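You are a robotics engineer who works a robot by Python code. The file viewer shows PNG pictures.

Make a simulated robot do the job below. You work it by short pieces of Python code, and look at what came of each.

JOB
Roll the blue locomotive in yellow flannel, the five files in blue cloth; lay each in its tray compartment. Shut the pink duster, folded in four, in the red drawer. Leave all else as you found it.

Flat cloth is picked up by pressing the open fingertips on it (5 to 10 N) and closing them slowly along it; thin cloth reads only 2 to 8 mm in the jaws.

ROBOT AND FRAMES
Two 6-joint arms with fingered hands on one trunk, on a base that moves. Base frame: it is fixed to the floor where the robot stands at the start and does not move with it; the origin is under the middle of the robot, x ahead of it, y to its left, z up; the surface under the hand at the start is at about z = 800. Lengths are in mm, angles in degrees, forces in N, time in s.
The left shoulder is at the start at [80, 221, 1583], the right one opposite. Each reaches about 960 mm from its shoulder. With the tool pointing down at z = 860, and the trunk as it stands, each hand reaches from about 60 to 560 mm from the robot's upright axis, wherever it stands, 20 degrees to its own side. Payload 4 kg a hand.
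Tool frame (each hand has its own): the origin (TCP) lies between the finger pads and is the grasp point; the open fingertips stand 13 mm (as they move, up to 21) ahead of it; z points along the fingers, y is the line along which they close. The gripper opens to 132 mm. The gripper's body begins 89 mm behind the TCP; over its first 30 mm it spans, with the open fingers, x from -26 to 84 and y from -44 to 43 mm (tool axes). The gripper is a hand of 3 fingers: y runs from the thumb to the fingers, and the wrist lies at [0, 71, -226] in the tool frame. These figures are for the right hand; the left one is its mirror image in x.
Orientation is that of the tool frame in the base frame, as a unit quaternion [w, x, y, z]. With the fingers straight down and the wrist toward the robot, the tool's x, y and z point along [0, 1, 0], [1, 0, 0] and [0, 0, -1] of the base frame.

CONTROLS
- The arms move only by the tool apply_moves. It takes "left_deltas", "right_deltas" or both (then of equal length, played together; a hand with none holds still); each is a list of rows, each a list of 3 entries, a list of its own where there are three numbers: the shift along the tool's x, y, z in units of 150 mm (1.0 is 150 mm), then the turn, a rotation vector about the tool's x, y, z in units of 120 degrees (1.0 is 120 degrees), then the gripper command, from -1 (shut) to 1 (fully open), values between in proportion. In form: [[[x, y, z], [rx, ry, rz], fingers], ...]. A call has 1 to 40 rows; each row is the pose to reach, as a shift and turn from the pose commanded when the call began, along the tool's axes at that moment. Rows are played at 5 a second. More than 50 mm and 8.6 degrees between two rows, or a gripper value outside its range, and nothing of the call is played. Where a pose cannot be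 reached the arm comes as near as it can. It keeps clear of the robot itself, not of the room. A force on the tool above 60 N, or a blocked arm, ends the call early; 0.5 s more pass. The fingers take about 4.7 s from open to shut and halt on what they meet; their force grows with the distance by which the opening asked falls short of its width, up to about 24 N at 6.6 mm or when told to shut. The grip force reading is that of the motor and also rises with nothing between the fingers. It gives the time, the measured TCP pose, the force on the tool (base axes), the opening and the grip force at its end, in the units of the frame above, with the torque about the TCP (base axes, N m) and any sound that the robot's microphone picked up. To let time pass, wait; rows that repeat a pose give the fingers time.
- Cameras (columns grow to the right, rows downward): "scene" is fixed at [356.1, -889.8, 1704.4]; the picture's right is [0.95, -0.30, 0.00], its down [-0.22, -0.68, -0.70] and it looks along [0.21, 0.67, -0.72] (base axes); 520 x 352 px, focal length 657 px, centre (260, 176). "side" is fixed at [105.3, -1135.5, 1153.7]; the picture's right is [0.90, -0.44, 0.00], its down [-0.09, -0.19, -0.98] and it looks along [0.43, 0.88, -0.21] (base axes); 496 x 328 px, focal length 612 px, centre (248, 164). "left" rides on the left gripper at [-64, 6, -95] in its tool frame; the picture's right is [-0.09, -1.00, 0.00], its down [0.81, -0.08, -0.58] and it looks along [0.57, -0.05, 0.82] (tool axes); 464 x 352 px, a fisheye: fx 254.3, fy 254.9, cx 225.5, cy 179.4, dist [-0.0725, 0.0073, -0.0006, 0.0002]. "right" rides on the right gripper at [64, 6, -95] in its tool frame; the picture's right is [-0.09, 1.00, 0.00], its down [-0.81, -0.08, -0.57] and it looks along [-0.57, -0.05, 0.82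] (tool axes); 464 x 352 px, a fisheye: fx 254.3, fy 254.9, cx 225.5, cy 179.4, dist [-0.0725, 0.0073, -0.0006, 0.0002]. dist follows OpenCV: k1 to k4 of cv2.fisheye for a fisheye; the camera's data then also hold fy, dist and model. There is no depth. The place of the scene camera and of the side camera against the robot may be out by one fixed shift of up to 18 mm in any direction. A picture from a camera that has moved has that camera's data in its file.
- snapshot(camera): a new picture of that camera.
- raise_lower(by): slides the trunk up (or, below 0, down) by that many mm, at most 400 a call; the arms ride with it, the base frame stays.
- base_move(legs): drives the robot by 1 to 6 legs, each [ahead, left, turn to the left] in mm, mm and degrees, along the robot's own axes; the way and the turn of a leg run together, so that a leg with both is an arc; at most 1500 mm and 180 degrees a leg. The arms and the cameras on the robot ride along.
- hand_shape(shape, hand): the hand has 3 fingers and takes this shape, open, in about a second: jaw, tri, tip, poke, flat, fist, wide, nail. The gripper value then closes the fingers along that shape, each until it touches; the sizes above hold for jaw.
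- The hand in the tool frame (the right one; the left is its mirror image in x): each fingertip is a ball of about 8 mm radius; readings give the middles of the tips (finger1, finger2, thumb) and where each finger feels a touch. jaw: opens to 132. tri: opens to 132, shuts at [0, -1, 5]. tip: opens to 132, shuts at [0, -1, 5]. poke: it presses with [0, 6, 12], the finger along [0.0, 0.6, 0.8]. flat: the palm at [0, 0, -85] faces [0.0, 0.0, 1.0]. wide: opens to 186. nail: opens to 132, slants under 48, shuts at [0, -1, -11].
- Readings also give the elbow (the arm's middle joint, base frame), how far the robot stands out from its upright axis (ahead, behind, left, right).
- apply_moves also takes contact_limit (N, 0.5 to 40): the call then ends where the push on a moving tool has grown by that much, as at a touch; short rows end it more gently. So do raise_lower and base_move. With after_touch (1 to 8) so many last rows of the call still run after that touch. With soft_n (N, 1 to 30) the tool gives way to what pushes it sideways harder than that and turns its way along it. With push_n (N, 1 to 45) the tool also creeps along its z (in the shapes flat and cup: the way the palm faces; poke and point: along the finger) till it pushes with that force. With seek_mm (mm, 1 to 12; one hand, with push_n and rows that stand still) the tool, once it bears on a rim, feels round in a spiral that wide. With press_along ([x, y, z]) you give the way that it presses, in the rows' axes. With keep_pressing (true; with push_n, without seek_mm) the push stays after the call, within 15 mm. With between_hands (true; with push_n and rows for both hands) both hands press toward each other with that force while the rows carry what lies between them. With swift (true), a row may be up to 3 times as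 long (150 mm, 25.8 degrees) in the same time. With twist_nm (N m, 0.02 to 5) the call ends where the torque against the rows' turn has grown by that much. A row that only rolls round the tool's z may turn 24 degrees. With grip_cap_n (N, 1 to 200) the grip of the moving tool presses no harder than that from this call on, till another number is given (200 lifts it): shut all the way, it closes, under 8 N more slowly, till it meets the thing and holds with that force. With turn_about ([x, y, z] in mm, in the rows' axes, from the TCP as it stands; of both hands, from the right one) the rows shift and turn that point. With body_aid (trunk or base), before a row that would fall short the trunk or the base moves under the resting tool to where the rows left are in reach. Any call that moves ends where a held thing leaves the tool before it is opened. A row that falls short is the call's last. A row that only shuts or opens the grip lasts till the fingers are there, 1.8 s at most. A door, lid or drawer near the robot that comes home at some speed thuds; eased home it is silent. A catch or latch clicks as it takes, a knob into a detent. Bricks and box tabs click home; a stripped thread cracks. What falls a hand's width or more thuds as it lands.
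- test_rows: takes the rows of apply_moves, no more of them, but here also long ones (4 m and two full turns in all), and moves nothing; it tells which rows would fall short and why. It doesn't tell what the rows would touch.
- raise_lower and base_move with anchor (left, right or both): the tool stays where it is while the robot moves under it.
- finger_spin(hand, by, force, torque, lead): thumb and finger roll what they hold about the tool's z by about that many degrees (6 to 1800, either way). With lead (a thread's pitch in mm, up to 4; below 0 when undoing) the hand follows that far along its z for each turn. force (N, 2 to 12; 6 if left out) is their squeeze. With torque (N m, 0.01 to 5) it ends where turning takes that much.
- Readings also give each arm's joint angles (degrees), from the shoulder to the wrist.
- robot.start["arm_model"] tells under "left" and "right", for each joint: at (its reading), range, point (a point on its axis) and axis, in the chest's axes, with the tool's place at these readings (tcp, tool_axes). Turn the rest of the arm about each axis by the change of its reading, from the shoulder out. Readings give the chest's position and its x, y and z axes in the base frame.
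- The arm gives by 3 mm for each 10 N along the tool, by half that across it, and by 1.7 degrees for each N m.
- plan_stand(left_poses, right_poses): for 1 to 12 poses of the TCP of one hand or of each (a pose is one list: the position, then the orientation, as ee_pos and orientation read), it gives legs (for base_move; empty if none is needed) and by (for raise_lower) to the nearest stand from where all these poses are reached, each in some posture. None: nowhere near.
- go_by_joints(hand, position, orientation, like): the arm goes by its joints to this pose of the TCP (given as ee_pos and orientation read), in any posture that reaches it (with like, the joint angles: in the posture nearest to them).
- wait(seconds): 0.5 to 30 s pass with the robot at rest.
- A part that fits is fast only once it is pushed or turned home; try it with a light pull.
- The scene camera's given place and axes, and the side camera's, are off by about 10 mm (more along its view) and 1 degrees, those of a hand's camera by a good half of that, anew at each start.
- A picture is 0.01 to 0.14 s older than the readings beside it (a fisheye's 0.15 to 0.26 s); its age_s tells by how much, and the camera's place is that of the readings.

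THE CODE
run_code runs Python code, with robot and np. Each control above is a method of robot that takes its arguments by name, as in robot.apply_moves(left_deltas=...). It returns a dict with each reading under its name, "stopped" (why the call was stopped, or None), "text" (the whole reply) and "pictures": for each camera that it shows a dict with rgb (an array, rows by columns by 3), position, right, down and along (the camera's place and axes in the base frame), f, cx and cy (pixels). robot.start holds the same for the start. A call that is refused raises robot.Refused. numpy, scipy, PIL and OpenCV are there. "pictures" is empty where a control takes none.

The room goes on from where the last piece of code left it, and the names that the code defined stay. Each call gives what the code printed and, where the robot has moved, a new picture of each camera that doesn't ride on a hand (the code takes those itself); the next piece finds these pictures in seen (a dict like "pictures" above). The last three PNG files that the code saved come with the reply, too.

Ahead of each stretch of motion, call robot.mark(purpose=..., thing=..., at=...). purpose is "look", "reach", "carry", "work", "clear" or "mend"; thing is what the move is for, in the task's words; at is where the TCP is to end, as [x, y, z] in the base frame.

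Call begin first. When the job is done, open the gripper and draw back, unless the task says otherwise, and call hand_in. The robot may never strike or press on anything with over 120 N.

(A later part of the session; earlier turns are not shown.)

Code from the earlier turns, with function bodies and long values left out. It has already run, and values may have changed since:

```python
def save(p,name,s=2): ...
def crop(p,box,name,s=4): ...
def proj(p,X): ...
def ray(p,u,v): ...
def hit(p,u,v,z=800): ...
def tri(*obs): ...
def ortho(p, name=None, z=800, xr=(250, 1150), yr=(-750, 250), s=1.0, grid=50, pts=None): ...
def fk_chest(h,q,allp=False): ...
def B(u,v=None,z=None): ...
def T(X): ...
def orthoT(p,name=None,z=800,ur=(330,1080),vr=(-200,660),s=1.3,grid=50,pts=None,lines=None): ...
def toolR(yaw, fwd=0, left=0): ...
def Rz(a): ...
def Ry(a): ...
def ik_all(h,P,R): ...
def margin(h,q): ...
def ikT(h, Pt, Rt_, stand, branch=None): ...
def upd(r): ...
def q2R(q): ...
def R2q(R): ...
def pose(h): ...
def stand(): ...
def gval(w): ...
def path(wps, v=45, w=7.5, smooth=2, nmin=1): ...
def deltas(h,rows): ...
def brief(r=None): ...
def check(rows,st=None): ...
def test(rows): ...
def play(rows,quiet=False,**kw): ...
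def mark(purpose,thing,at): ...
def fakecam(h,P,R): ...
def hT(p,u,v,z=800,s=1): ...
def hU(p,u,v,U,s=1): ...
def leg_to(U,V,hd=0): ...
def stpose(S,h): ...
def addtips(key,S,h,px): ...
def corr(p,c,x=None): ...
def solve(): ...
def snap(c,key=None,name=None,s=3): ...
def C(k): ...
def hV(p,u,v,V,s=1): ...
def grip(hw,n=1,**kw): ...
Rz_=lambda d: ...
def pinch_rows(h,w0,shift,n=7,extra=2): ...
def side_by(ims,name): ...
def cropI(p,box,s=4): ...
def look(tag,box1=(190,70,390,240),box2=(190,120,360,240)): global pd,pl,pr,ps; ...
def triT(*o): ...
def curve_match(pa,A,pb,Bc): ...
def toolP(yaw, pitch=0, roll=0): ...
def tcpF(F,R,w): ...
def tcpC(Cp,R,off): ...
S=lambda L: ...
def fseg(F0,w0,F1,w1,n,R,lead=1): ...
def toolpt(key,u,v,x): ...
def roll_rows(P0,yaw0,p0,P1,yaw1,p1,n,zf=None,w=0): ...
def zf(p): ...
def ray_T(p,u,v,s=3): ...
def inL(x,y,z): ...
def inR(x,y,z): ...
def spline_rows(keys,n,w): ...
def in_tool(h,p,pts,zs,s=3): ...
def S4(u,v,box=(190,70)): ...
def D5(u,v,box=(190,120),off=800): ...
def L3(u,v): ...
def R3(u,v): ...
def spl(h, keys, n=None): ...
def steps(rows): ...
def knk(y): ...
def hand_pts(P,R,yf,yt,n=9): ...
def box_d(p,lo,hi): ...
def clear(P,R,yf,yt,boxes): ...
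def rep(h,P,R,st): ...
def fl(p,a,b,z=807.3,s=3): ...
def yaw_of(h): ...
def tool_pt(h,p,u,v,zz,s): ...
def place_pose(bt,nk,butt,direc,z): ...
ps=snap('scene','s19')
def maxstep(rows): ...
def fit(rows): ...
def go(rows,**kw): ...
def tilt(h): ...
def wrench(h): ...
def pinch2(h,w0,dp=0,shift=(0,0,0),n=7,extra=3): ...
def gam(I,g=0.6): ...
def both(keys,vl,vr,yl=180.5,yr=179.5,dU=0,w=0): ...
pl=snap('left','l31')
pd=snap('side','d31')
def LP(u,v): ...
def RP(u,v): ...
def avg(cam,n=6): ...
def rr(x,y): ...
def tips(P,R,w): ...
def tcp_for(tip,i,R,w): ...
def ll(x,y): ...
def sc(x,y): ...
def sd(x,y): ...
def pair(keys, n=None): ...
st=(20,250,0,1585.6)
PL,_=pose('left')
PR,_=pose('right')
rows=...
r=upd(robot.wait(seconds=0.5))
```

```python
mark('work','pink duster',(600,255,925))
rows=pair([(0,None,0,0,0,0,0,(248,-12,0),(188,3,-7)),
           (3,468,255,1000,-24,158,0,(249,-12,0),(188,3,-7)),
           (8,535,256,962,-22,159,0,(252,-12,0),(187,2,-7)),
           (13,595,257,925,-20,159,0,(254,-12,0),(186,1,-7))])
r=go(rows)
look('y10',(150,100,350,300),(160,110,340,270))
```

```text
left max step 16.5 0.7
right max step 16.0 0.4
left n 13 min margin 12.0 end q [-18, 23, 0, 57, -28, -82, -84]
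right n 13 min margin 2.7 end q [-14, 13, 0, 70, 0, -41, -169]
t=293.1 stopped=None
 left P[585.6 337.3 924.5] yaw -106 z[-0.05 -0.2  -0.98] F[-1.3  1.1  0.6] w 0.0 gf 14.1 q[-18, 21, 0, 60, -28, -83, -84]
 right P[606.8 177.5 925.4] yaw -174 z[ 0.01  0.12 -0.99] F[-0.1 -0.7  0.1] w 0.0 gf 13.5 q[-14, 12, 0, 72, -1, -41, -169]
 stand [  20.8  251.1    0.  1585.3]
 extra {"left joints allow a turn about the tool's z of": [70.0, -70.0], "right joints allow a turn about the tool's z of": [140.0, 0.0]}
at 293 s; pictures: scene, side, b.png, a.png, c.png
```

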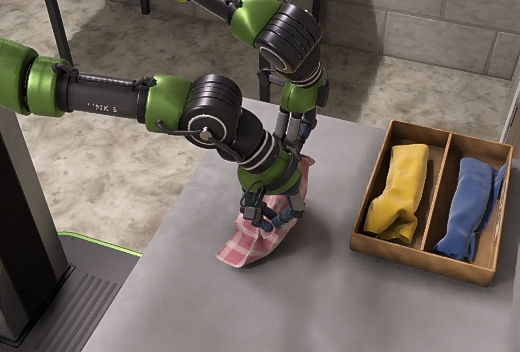

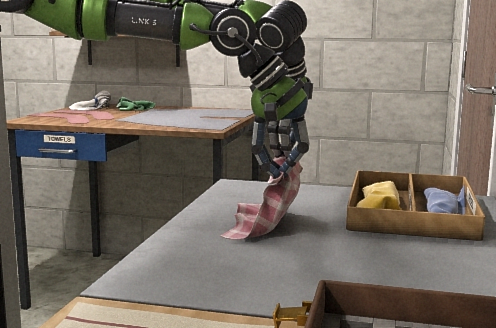

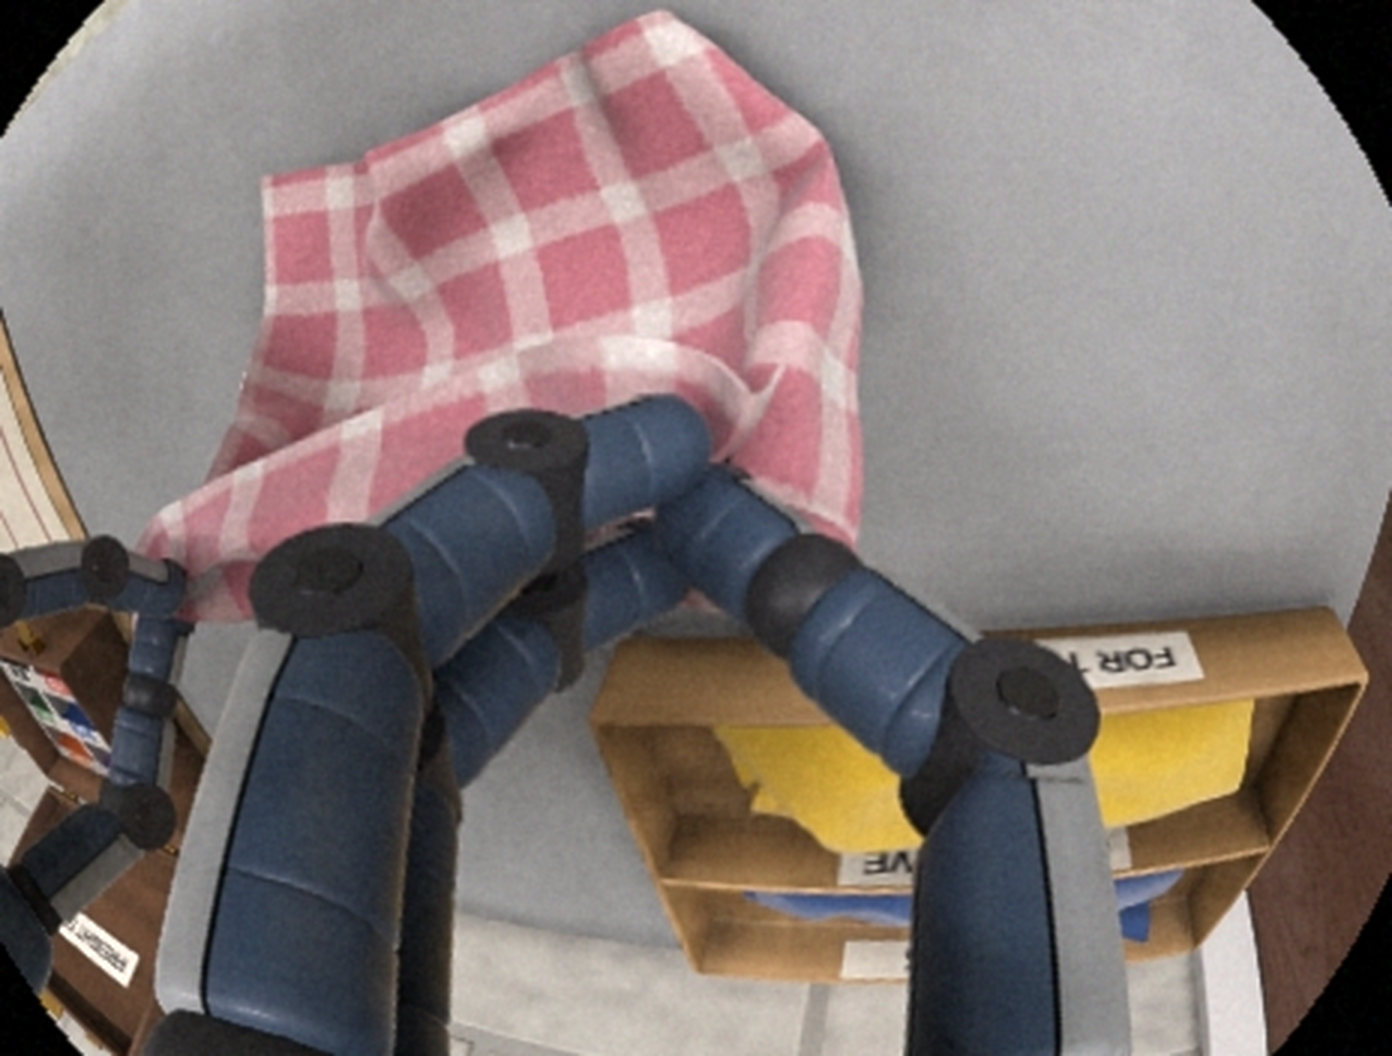

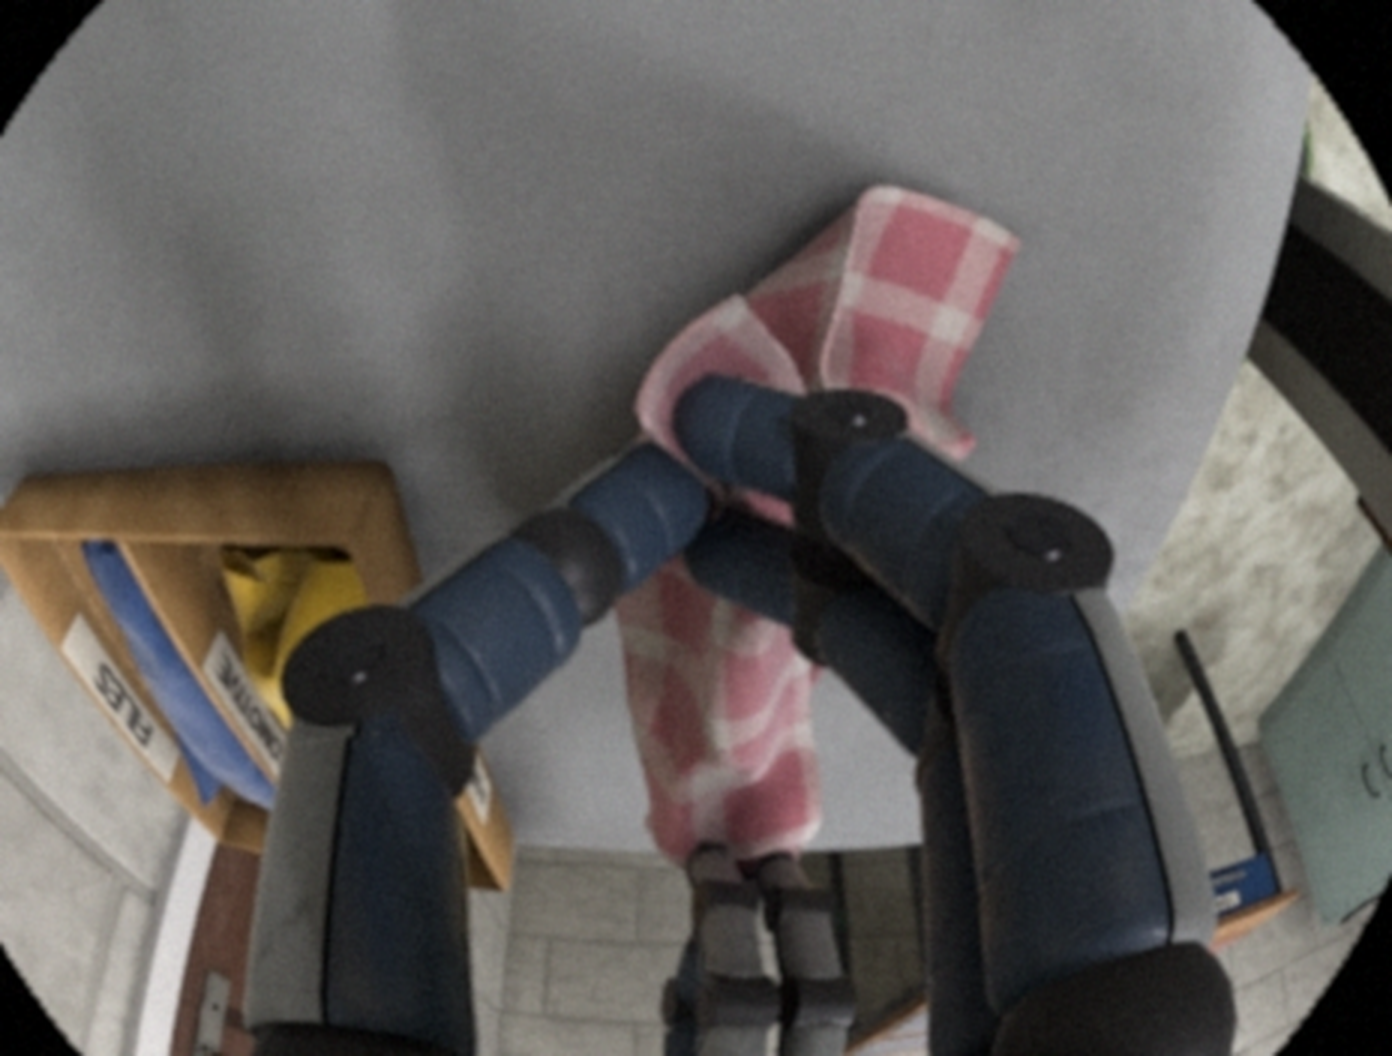

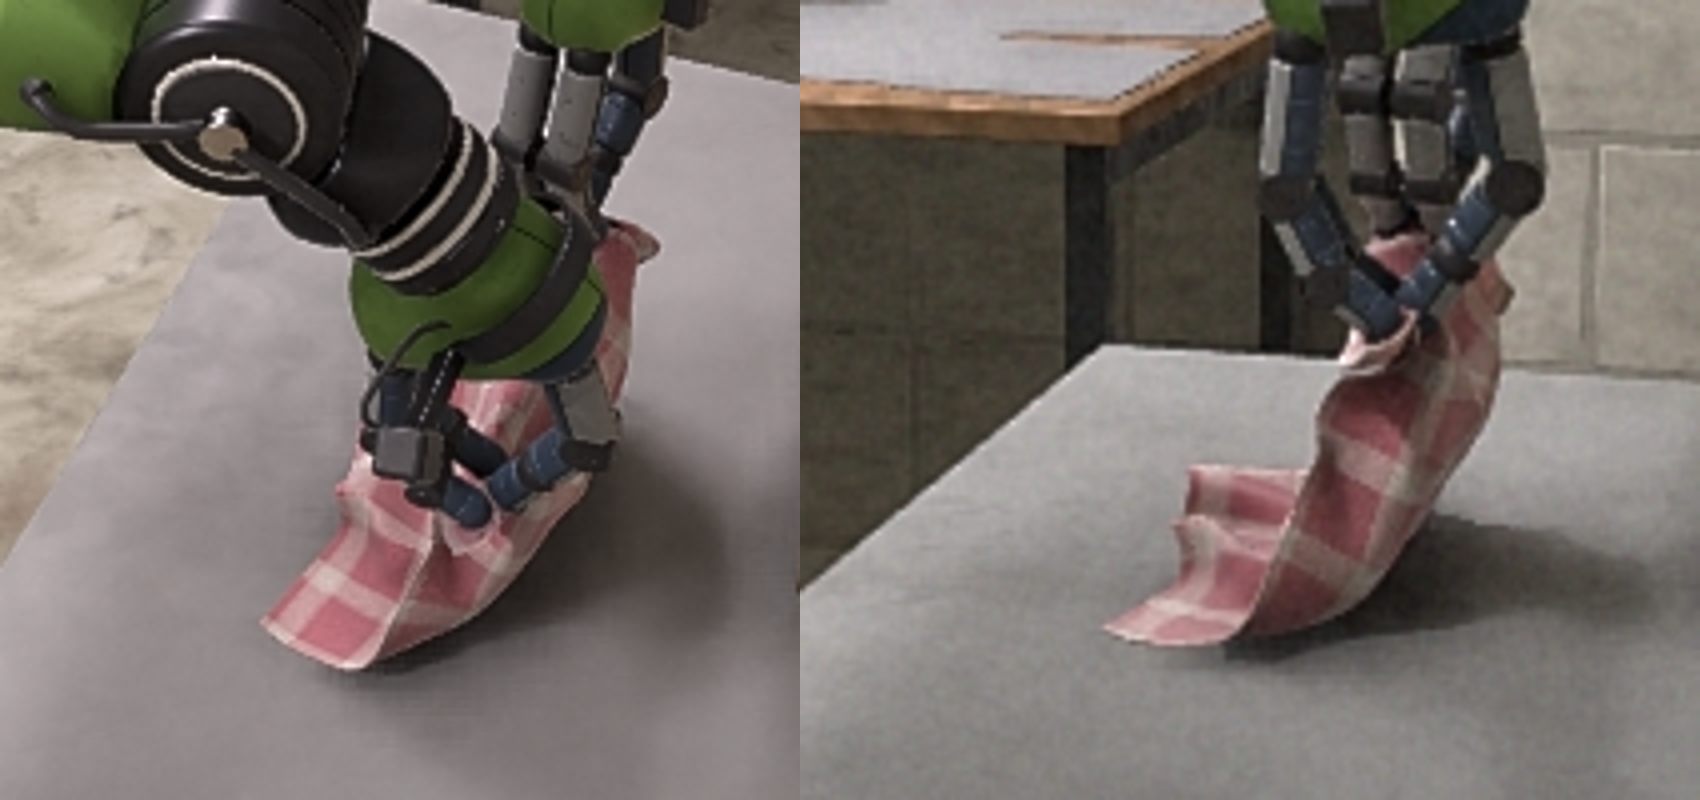

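```python
def sc(x,y): return (ps,150+x/4,100+y/4)
def sd(x,y): return (pd,160+(x-800)/5,110+y/5)
print('D',triT(ll(265,178),rr(1020,240),sc(262,622),sd(1103,628)))
print('ridge a=90',triT(ll(368,155),rr(972,445),sc(337,490),sd(1172,525)))
print('left top',triT(ll(660,12),sd(1188,467)))
I1=orthoT(pl,None,z=802,ur=(420,680),vr=(130,420),s=3,grid=20)
a=cropI(pl,(170,0,320,150),6)
side_by([I1,a],'a.png')
```

```text
D (array([504.9, 168.8, 804.2]), array([2. , 1.5, 0.8, 0.1]))
ridge a=90 (array([513.9, 233.2, 824. ]), array([1.8, 0.7, 0.5, 1.2]))
left top (array([496.2, 326. , 818.4]), array([1.4, 1.4]))
at 293 s; pictures: a.png
```

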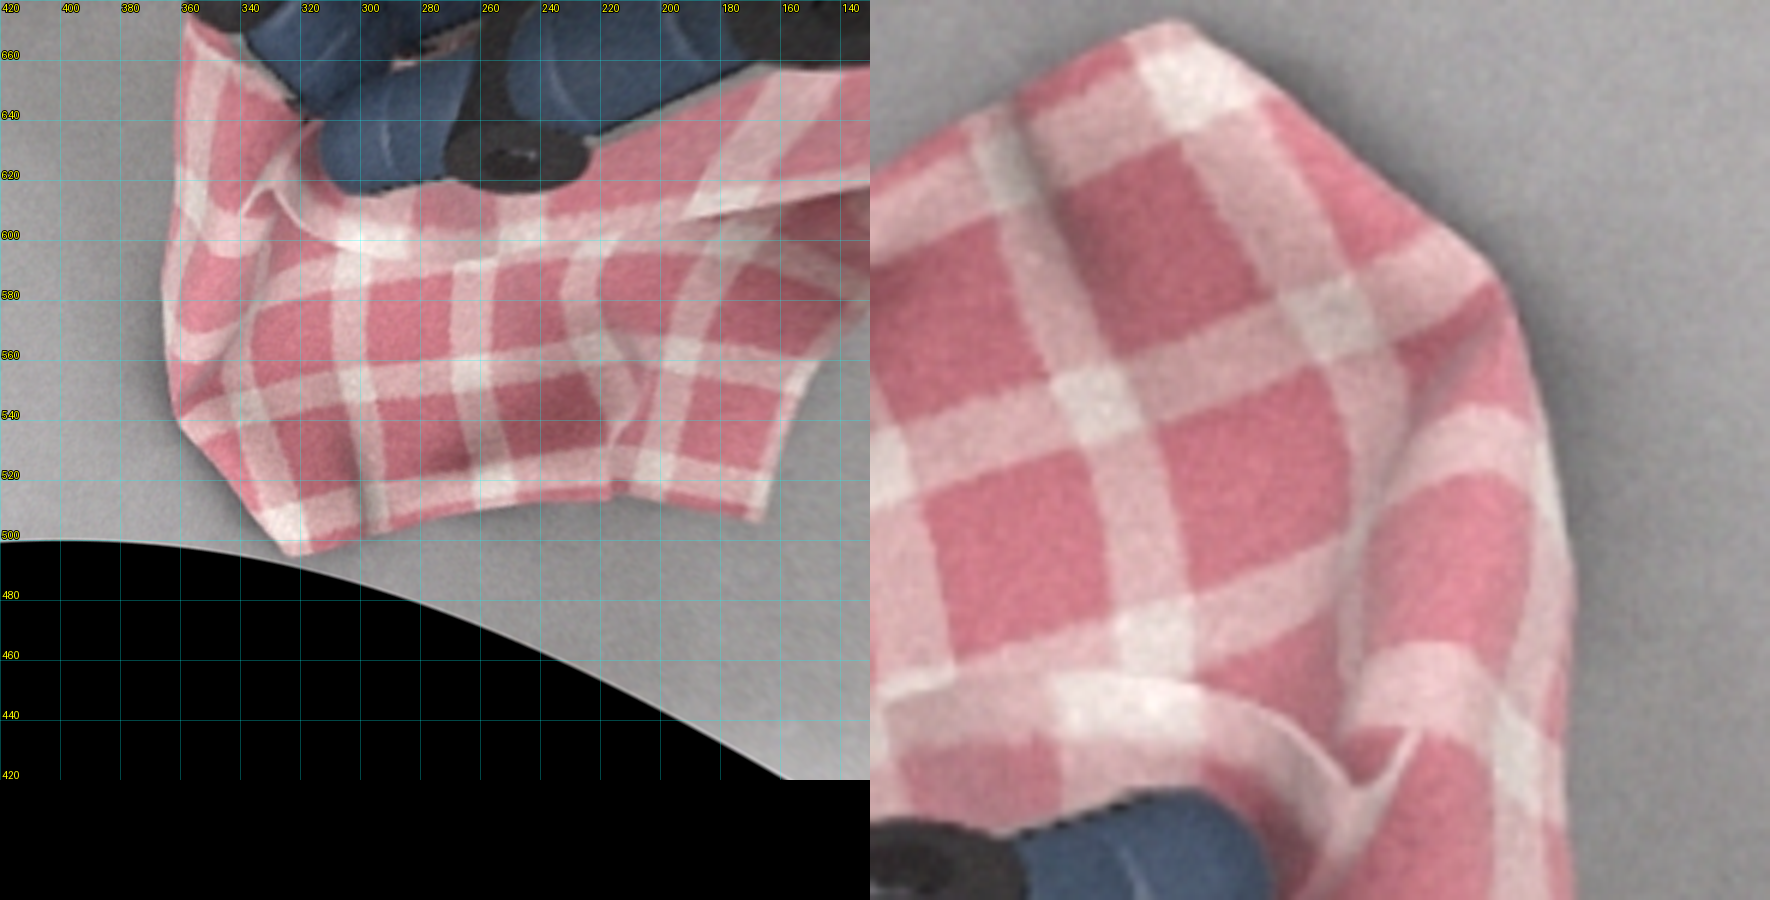

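```python
st=(21,251,0,1465)
for Uc,Vc,z,yr in ((595,257,925,186),(625,205,890,178),(640,185,860,174),(530,185,824,174)):
    print(rep('left',np.array([Uc-10,Vc+80,z]),toolP(252,-12),st),rep('right',np.array([Uc+10,Vc-80,z]),toolP(yr,1,-7),st))
mark('work','pink duster',(630,195,885))
r=upd(robot.raise_lower(by=-120,anchor='both')); brief(r)
rows=pair([(0,None,0,0,0,0,0,(254,-12,0),(186,1,-7)),
           (5,612,225,912,-20,159,0,(254,-12,0),(180,1,-7)),
           (10,632,190,893,-20,159,0,(254,-12,0),(175,1,-7))])
r=go(rows)
look('y11',(170,130,370,330),(180,120,360,280))
```

```text
([-18, 20, 0, 82, -29, -100, -96], 15) ([-14, 11, 0, 92, 0, -62, -169], 3)
([-22, 28, 0, 64, -28, -93, -87], 22) ([-8, 13, 0, 83, -2, -55, -166], 6)
([-23, 34, 0, 49, -28, -86, -82], 29) ([-6, 15, 0, 75, -4, -49, -164], 8)
([-29, 15, 0, 72, -28, -92, -79], 23) ([-8, -1, 0, 90, -6, -48, -161], 11)
t=295.6 stopped=None
 left P[585.6 336.8 925.5] yaw -106 z[-0.05 -0.2  -0.98] F[-1.   1.   0.2] w 0.0 gf 14.4 q[-18, 20, 0, 83, -29, -102, -94]
 right P[606.2 178.1 926.5] yaw -174 z[ 0.01  0.12 -0.99] F[-0.4 -0.3  0.4] w 0.0 gf 14.3 q[-14, 11, 0, 93, 0, -62, -169]
 stand [  19.4  251.2    0.  1466.2]
left max step 9.4 0.4
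right max step 9.4 1.2
left n 10 min margin 14.4 end q [-23, 31, 0, 59, -28, -93, -84]
right n 10 min margin 3.5 end q [-7, 14, 0, 82, -3, -55, -165]
t=298.6 stopped=None
 left P[622.1 269.7 891.5] yaw -106 z[-0.07 -0.2  -0.98] F[-0.8  1.   0.1] w 0.0 gf 13.9 q[-23, 30, 0, 60, -28, -94, -84]
 right P[641.9 110.4 891.8] yaw 175 z[ 0.02  0.12 -0.99] F[-0.2  0.1  0.5] w 0.0 gf 13.9 q[-7, 14, 0, 83, -3, -56, -165]
 stand [  19.8  250.6    0.  1466.4]
 extra {"left joints allow a turn about the tool's z of": [80.0, -80.0], "right joints allow a turn about the tool's z of": [130.0, 0.0]}
at 299 s; pictures: scene, side, b.png, a.png, c.png
```

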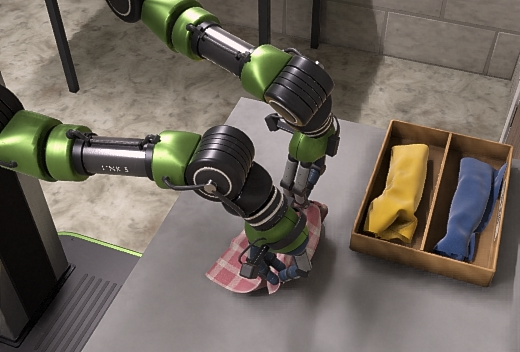

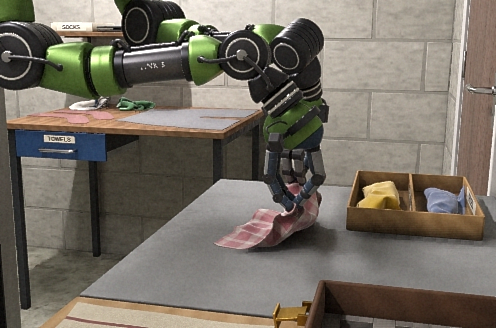

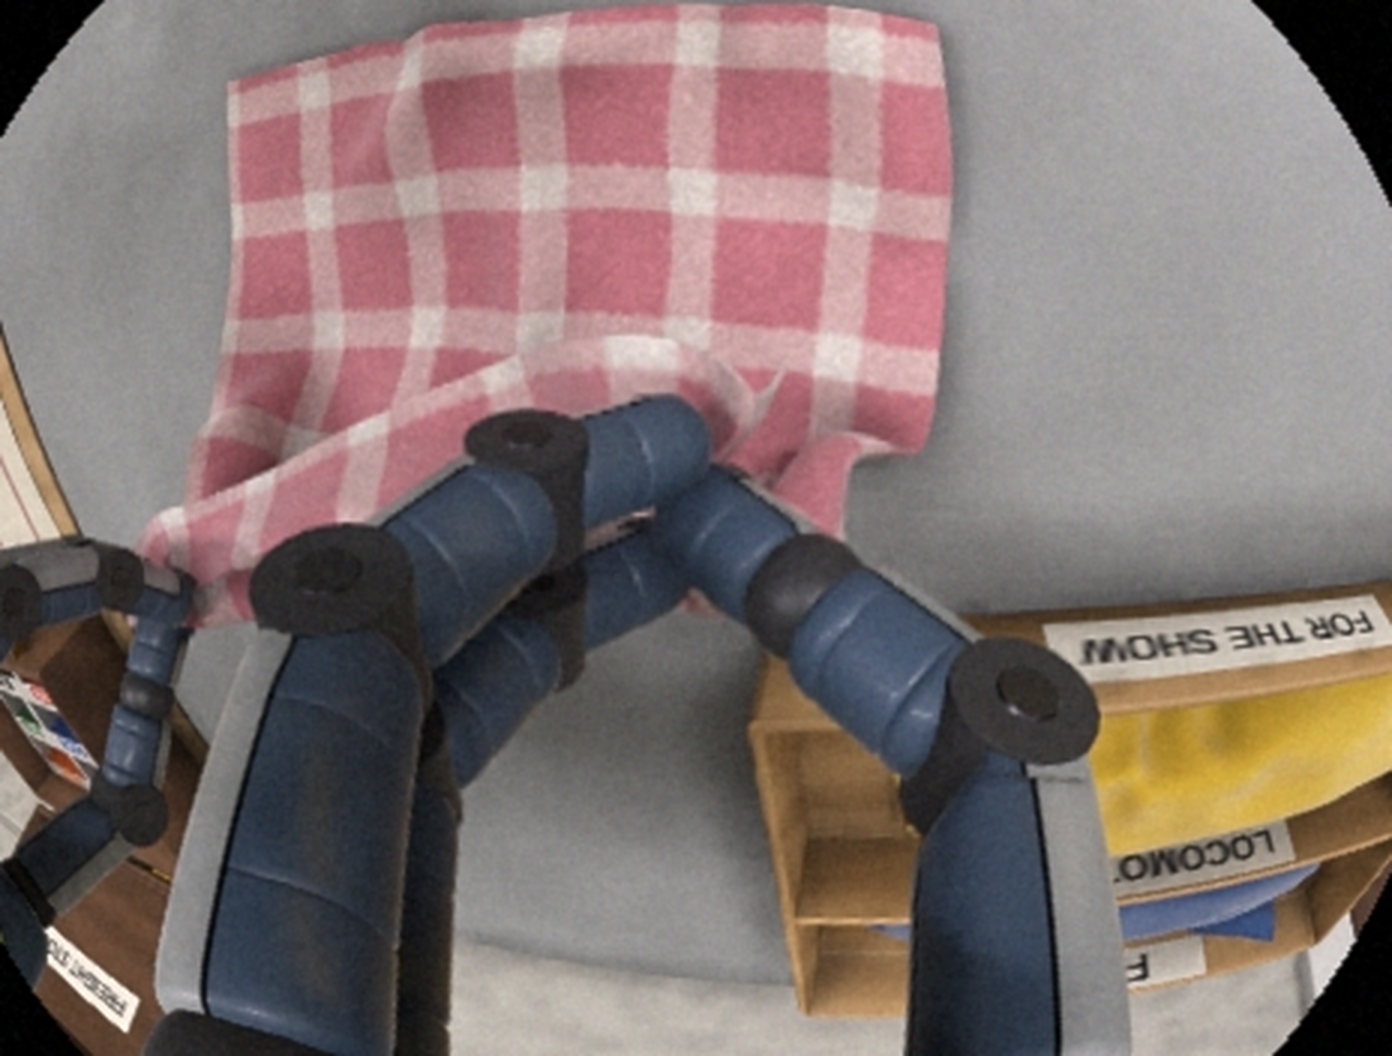

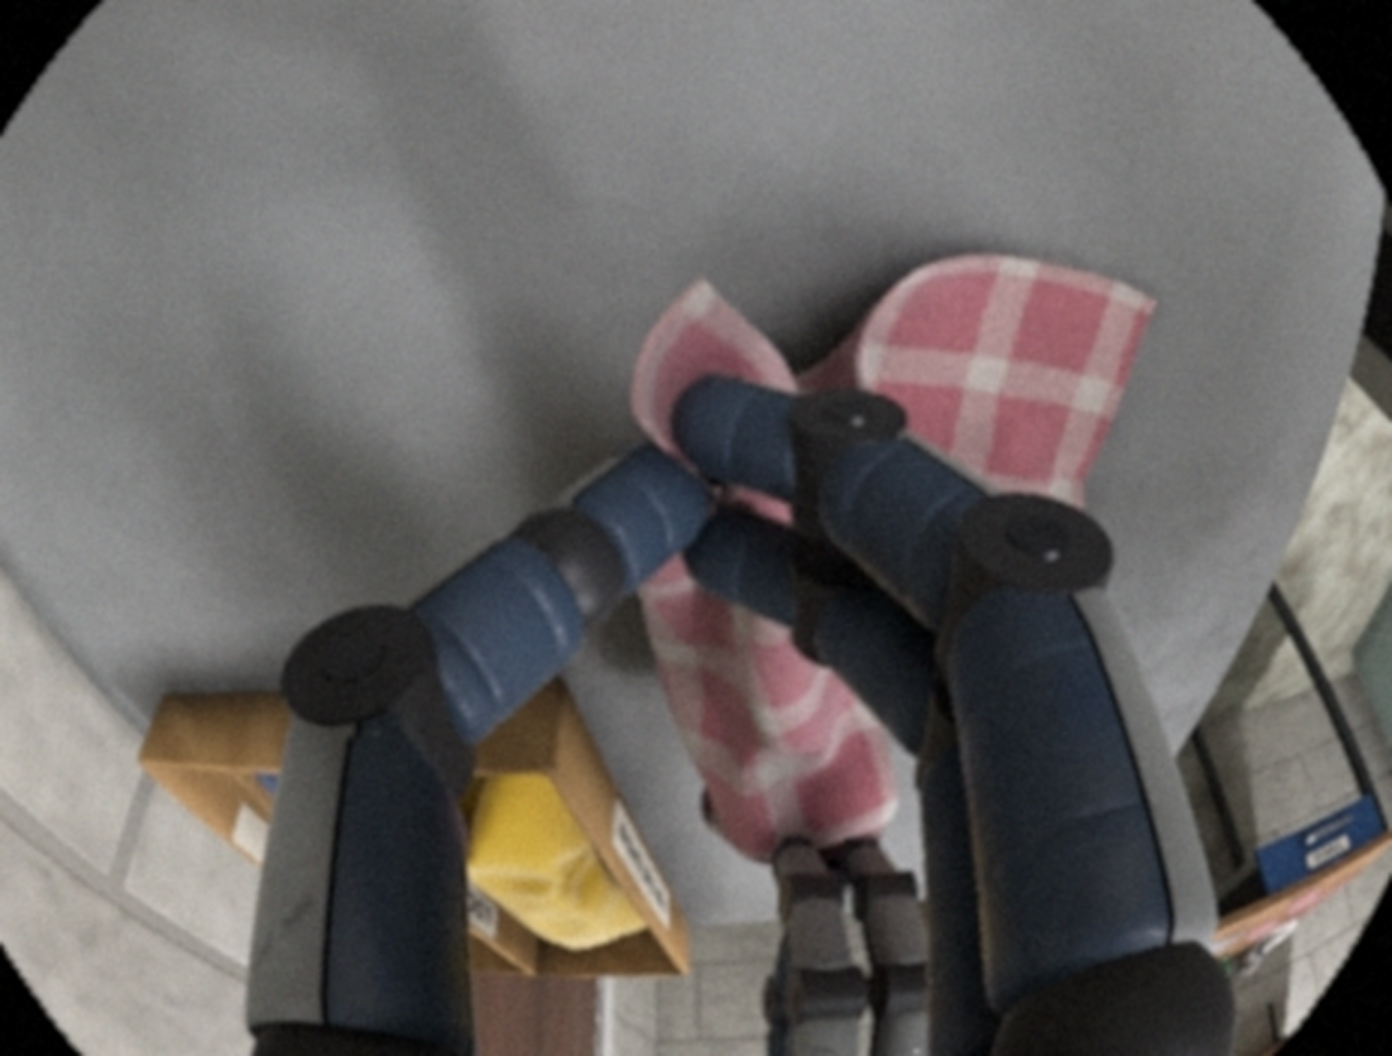

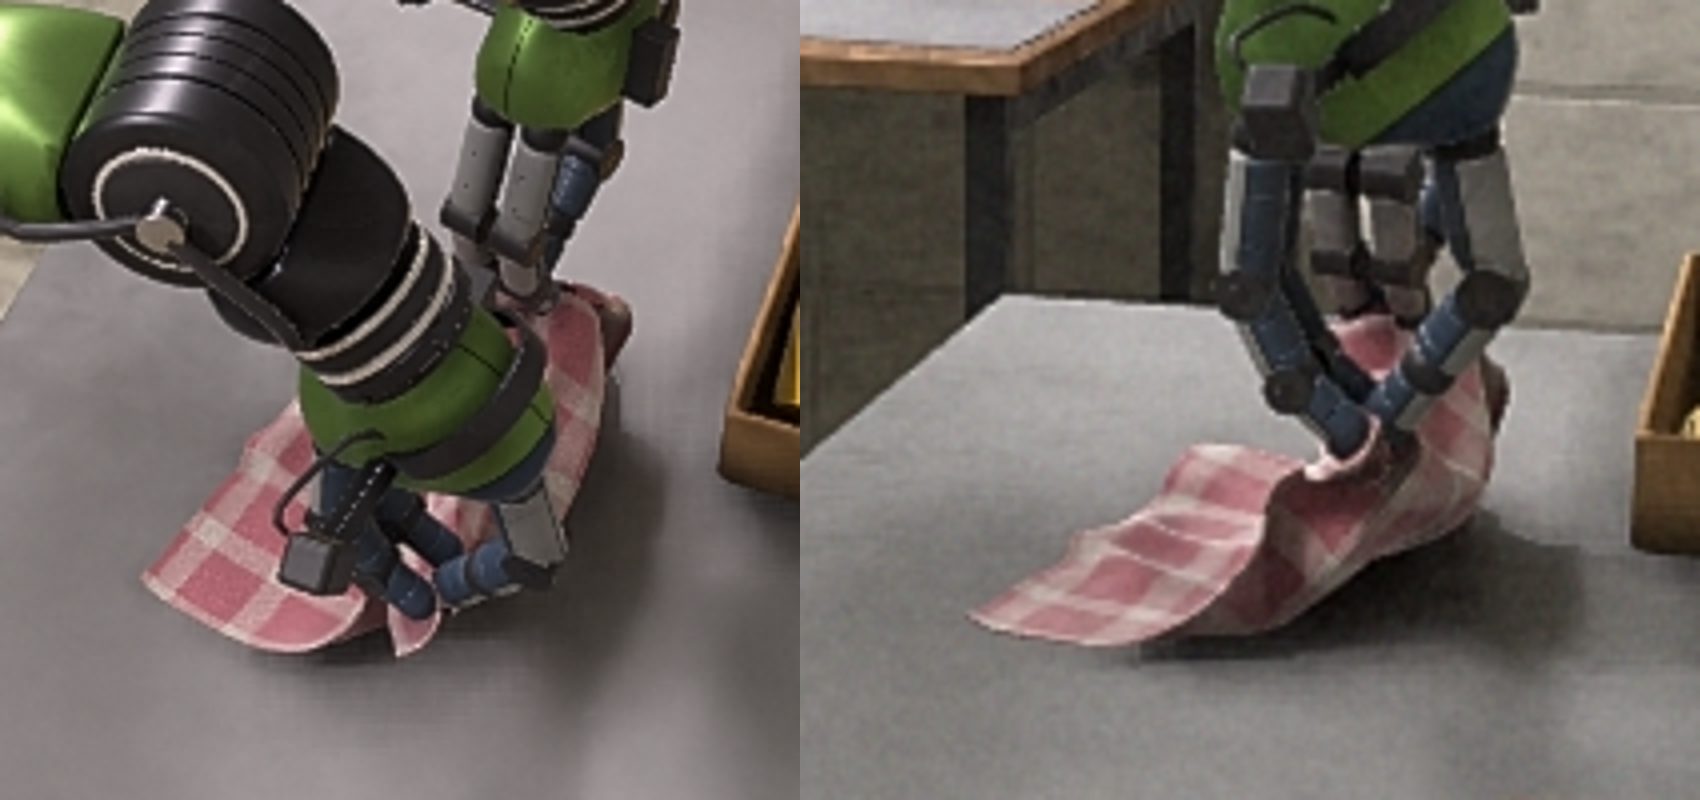

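```python
def sc(x,y): return (ps,170+x/4,130+y/4)
def sd(x,y): return (pd,180+(x-800)/5,120+y/5)
print('D',triT(ll(229,82),rr(1156,302),sc(140,577),sd(967,617)))
print('ridge',triT(ll(418,28),sd(1075,532),sc(243,450)))
print('left',triT(ll(930,22),sd(1192,447)))
I1=orthoT(pl,None,z=802,ur=(460,700),vr=(70,370),s=3.3,grid=20)
side_by([I1,cropI(pd,(205,175,335,260),7)],'a.png')
```

```text
D (array([504.2, 127.2, 803.9]), array([1.4, 0.6, 1.1, 0.3]))
ridge (array([520.8, 202.7, 810. ]), array([1.3, 1.9, 2.3]))
left (array([542.2, 324. , 809.7]), array([4.6, 4.6]))
at 299 s; pictures: a.png
```

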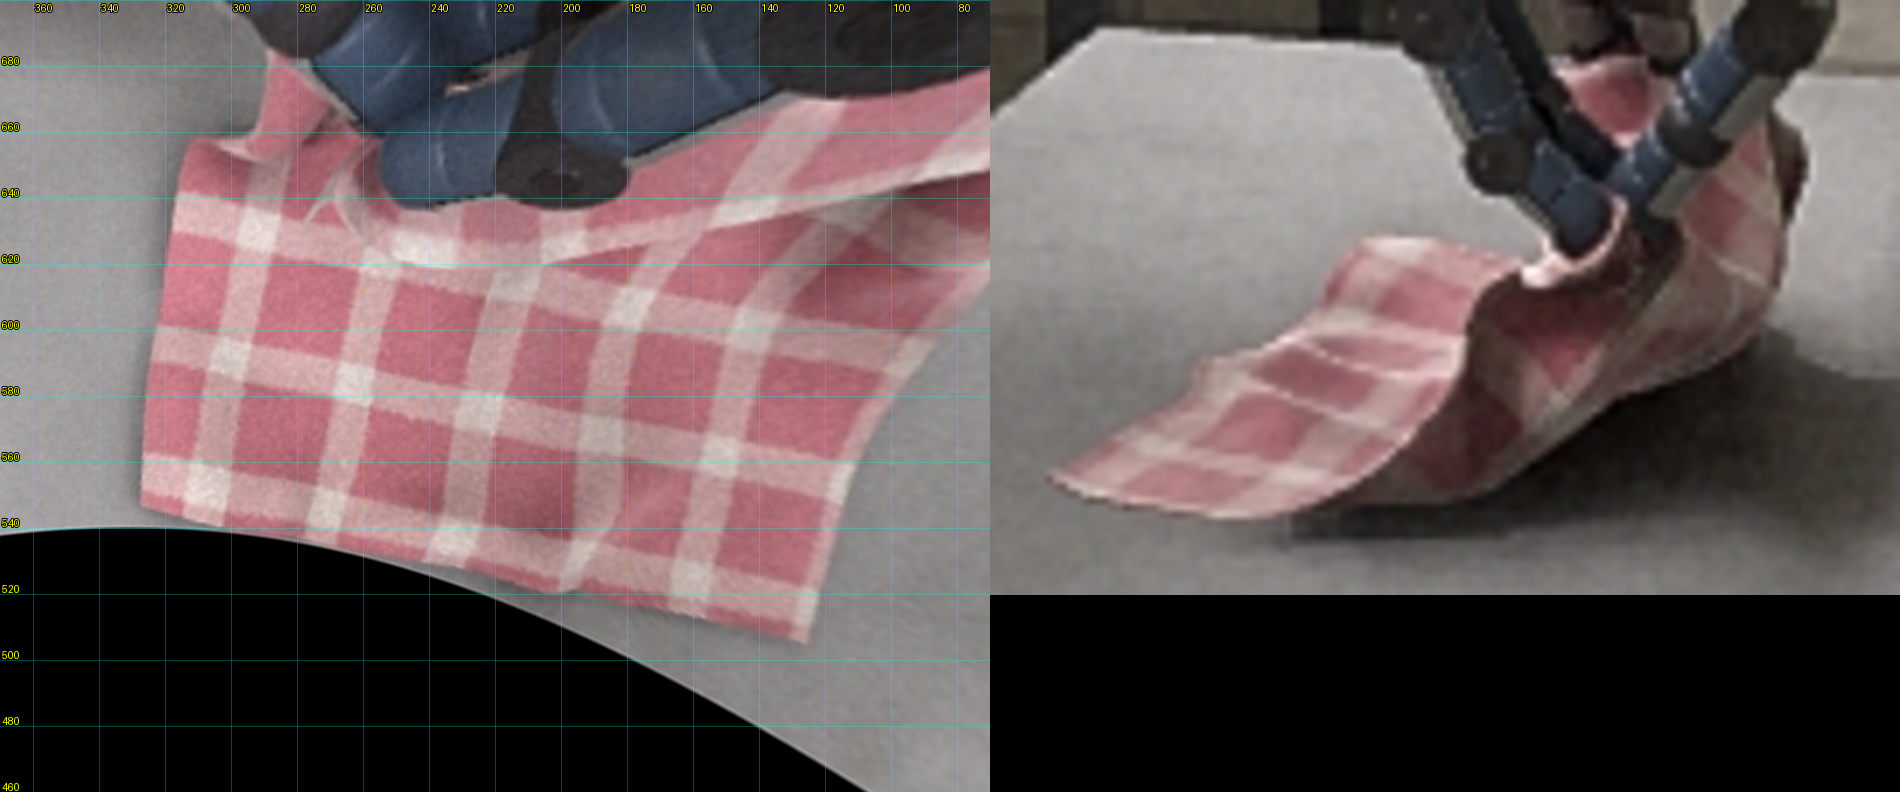

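```python
mark('work','pink duster',(635,150,875))
rows=pair([(0,None,0,0,0,0,0,(254,-12,0),(175,1,-7)),
           (7,636,150,876,-16,159.5,10,(255,-12,0),(169,1,-7))])
r=go(rows)
look('y12',(170,150,370,350),(180,120,360,280))
```

```text
left max step 6.0 0.7
right max step 6.5 1.4
left n 7 min margin 22.1 end q [-27, 36, 0, 48, -28, -90, -77]
right n 7 min margin 7.9 end q [-3, 14, 0, 79, -5, -52, -162]
t=301.2 stopped=None
 left P[628.2 229.9 880.9] yaw -105 z[-0.05 -0.2  -0.98] F[-1.1  1.2  0.1] w 0.0 gf 14.3 q[-27, 35, 0, 50, -27, -91, -77]
 right P[644.1  69.9 871. ] yaw 169 z[ 0.04  0.12 -0.99] F[-0.2 -0.   0.3] w 0.0 gf 14.1 q[-3, 13, 0, 80, -6, -52, -161]
 stand [  19.8  250.3    0.  1466.4]
 extra {"left joints allow a turn about the tool's z of": [90.0, -40.0], "right joints allow a turn about the tool's z of": [340.0, 0.0]}
at 301 s; pictures: scene, side, b.png, a.png, c.png
```

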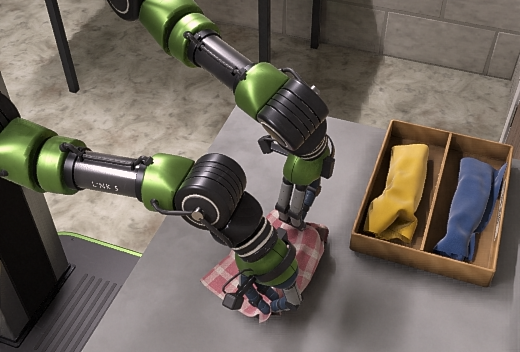

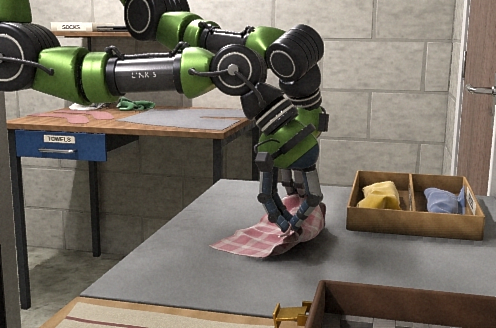

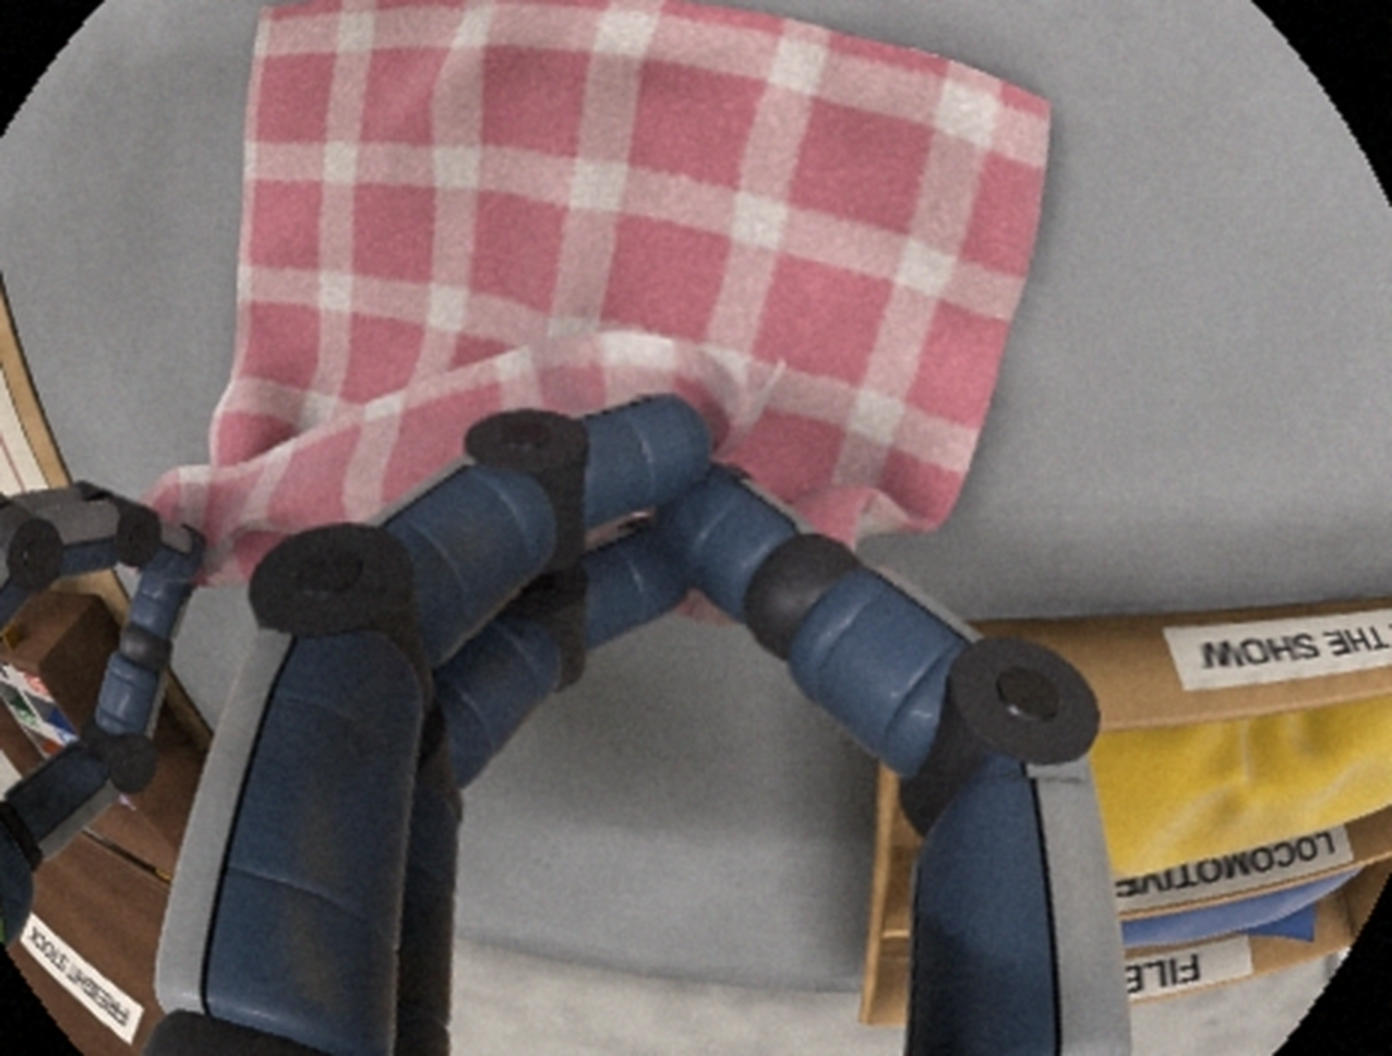

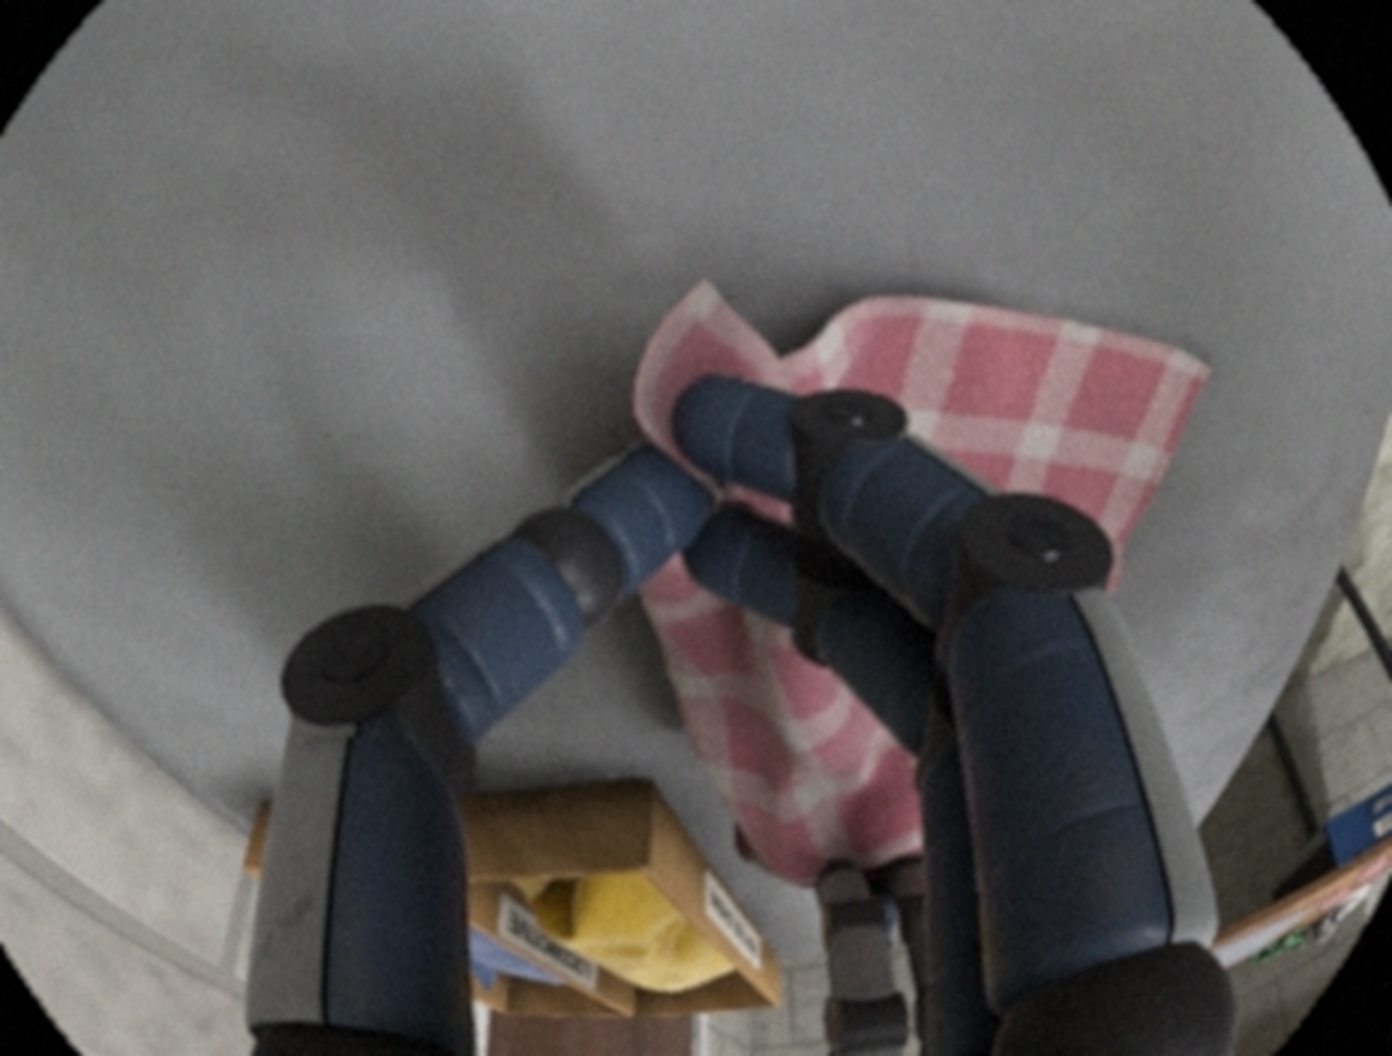

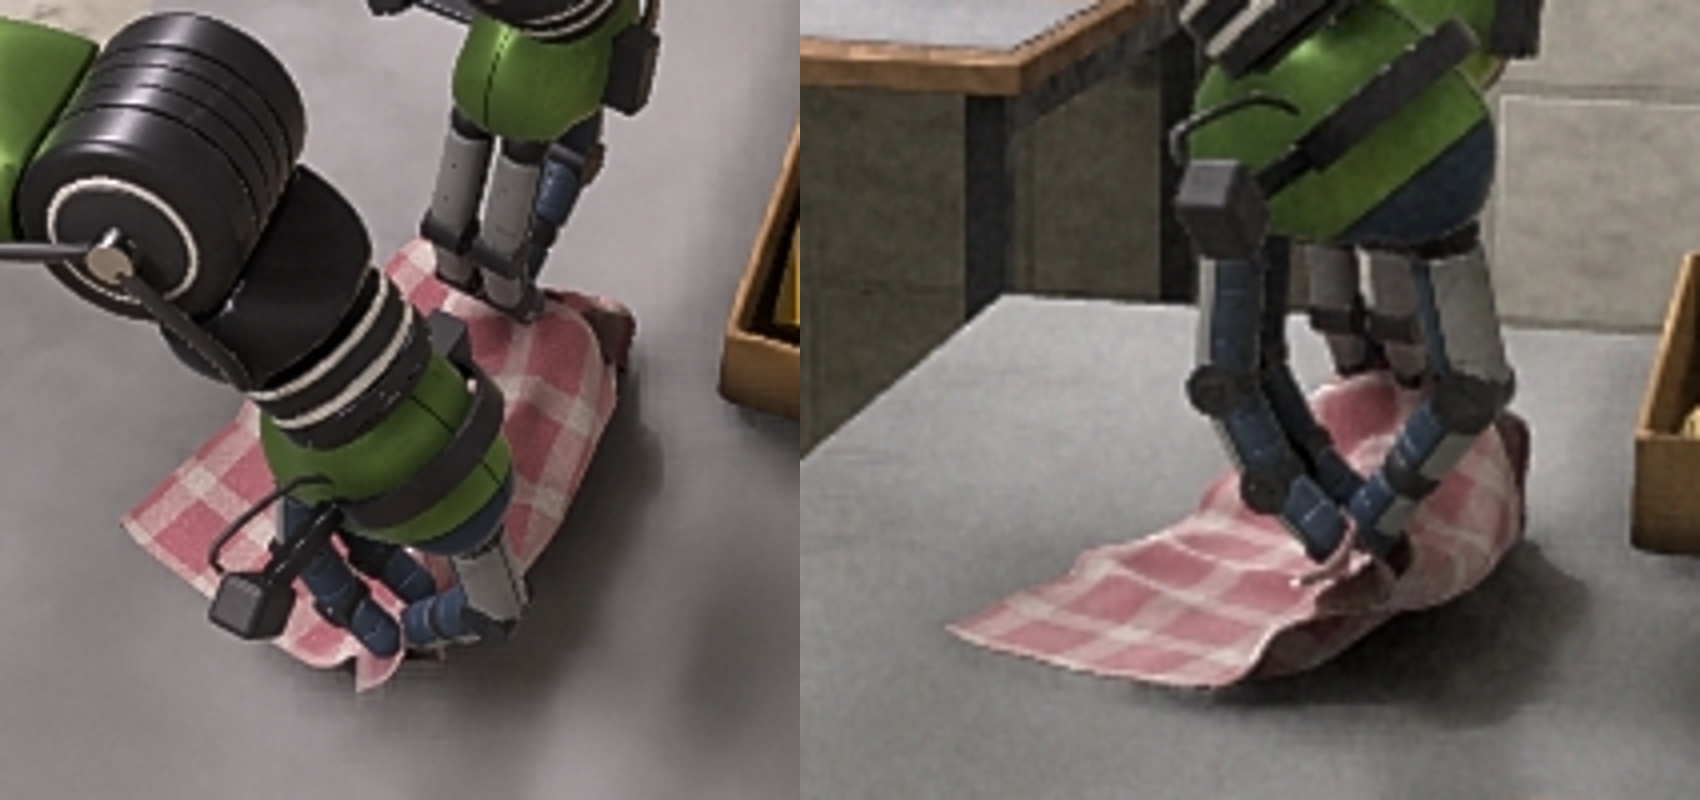

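```python
def sc(x,y): return (ps,170+x/4,150+y/4)
def sd(x,y): return (pd,180+(x-800)/5,120+y/5)
print('D',triT(ll(260,8),rr(1211,370),sc(121,522),sd(947,629)))
print('left corner',triT(ll(1050,102),sc(420,238)))
print('cross',triT(ll(968,112),sc(408,262)))
I1=orthoT(pl,None,z=802,ur=(460,700),vr=(60,360),s=3,grid=20)
side_by([I1,cropI(ps,(250,195,335,260),11)],'a.png')
gam(cropI(pl,(250,10,370,200),7)).save('b.png')
```

```text
D (array([501.5, 113.5, 804.5]), array([0.7, 0.5, 0.6, 0.1]))
left corner (array([567.4, 304.9, 804.6]), array([4., 4.]))
cross (array([569.8, 284.4, 810.8]), array([4.7, 4.7]))
at 301 s; pictures: a.png, b.png
```

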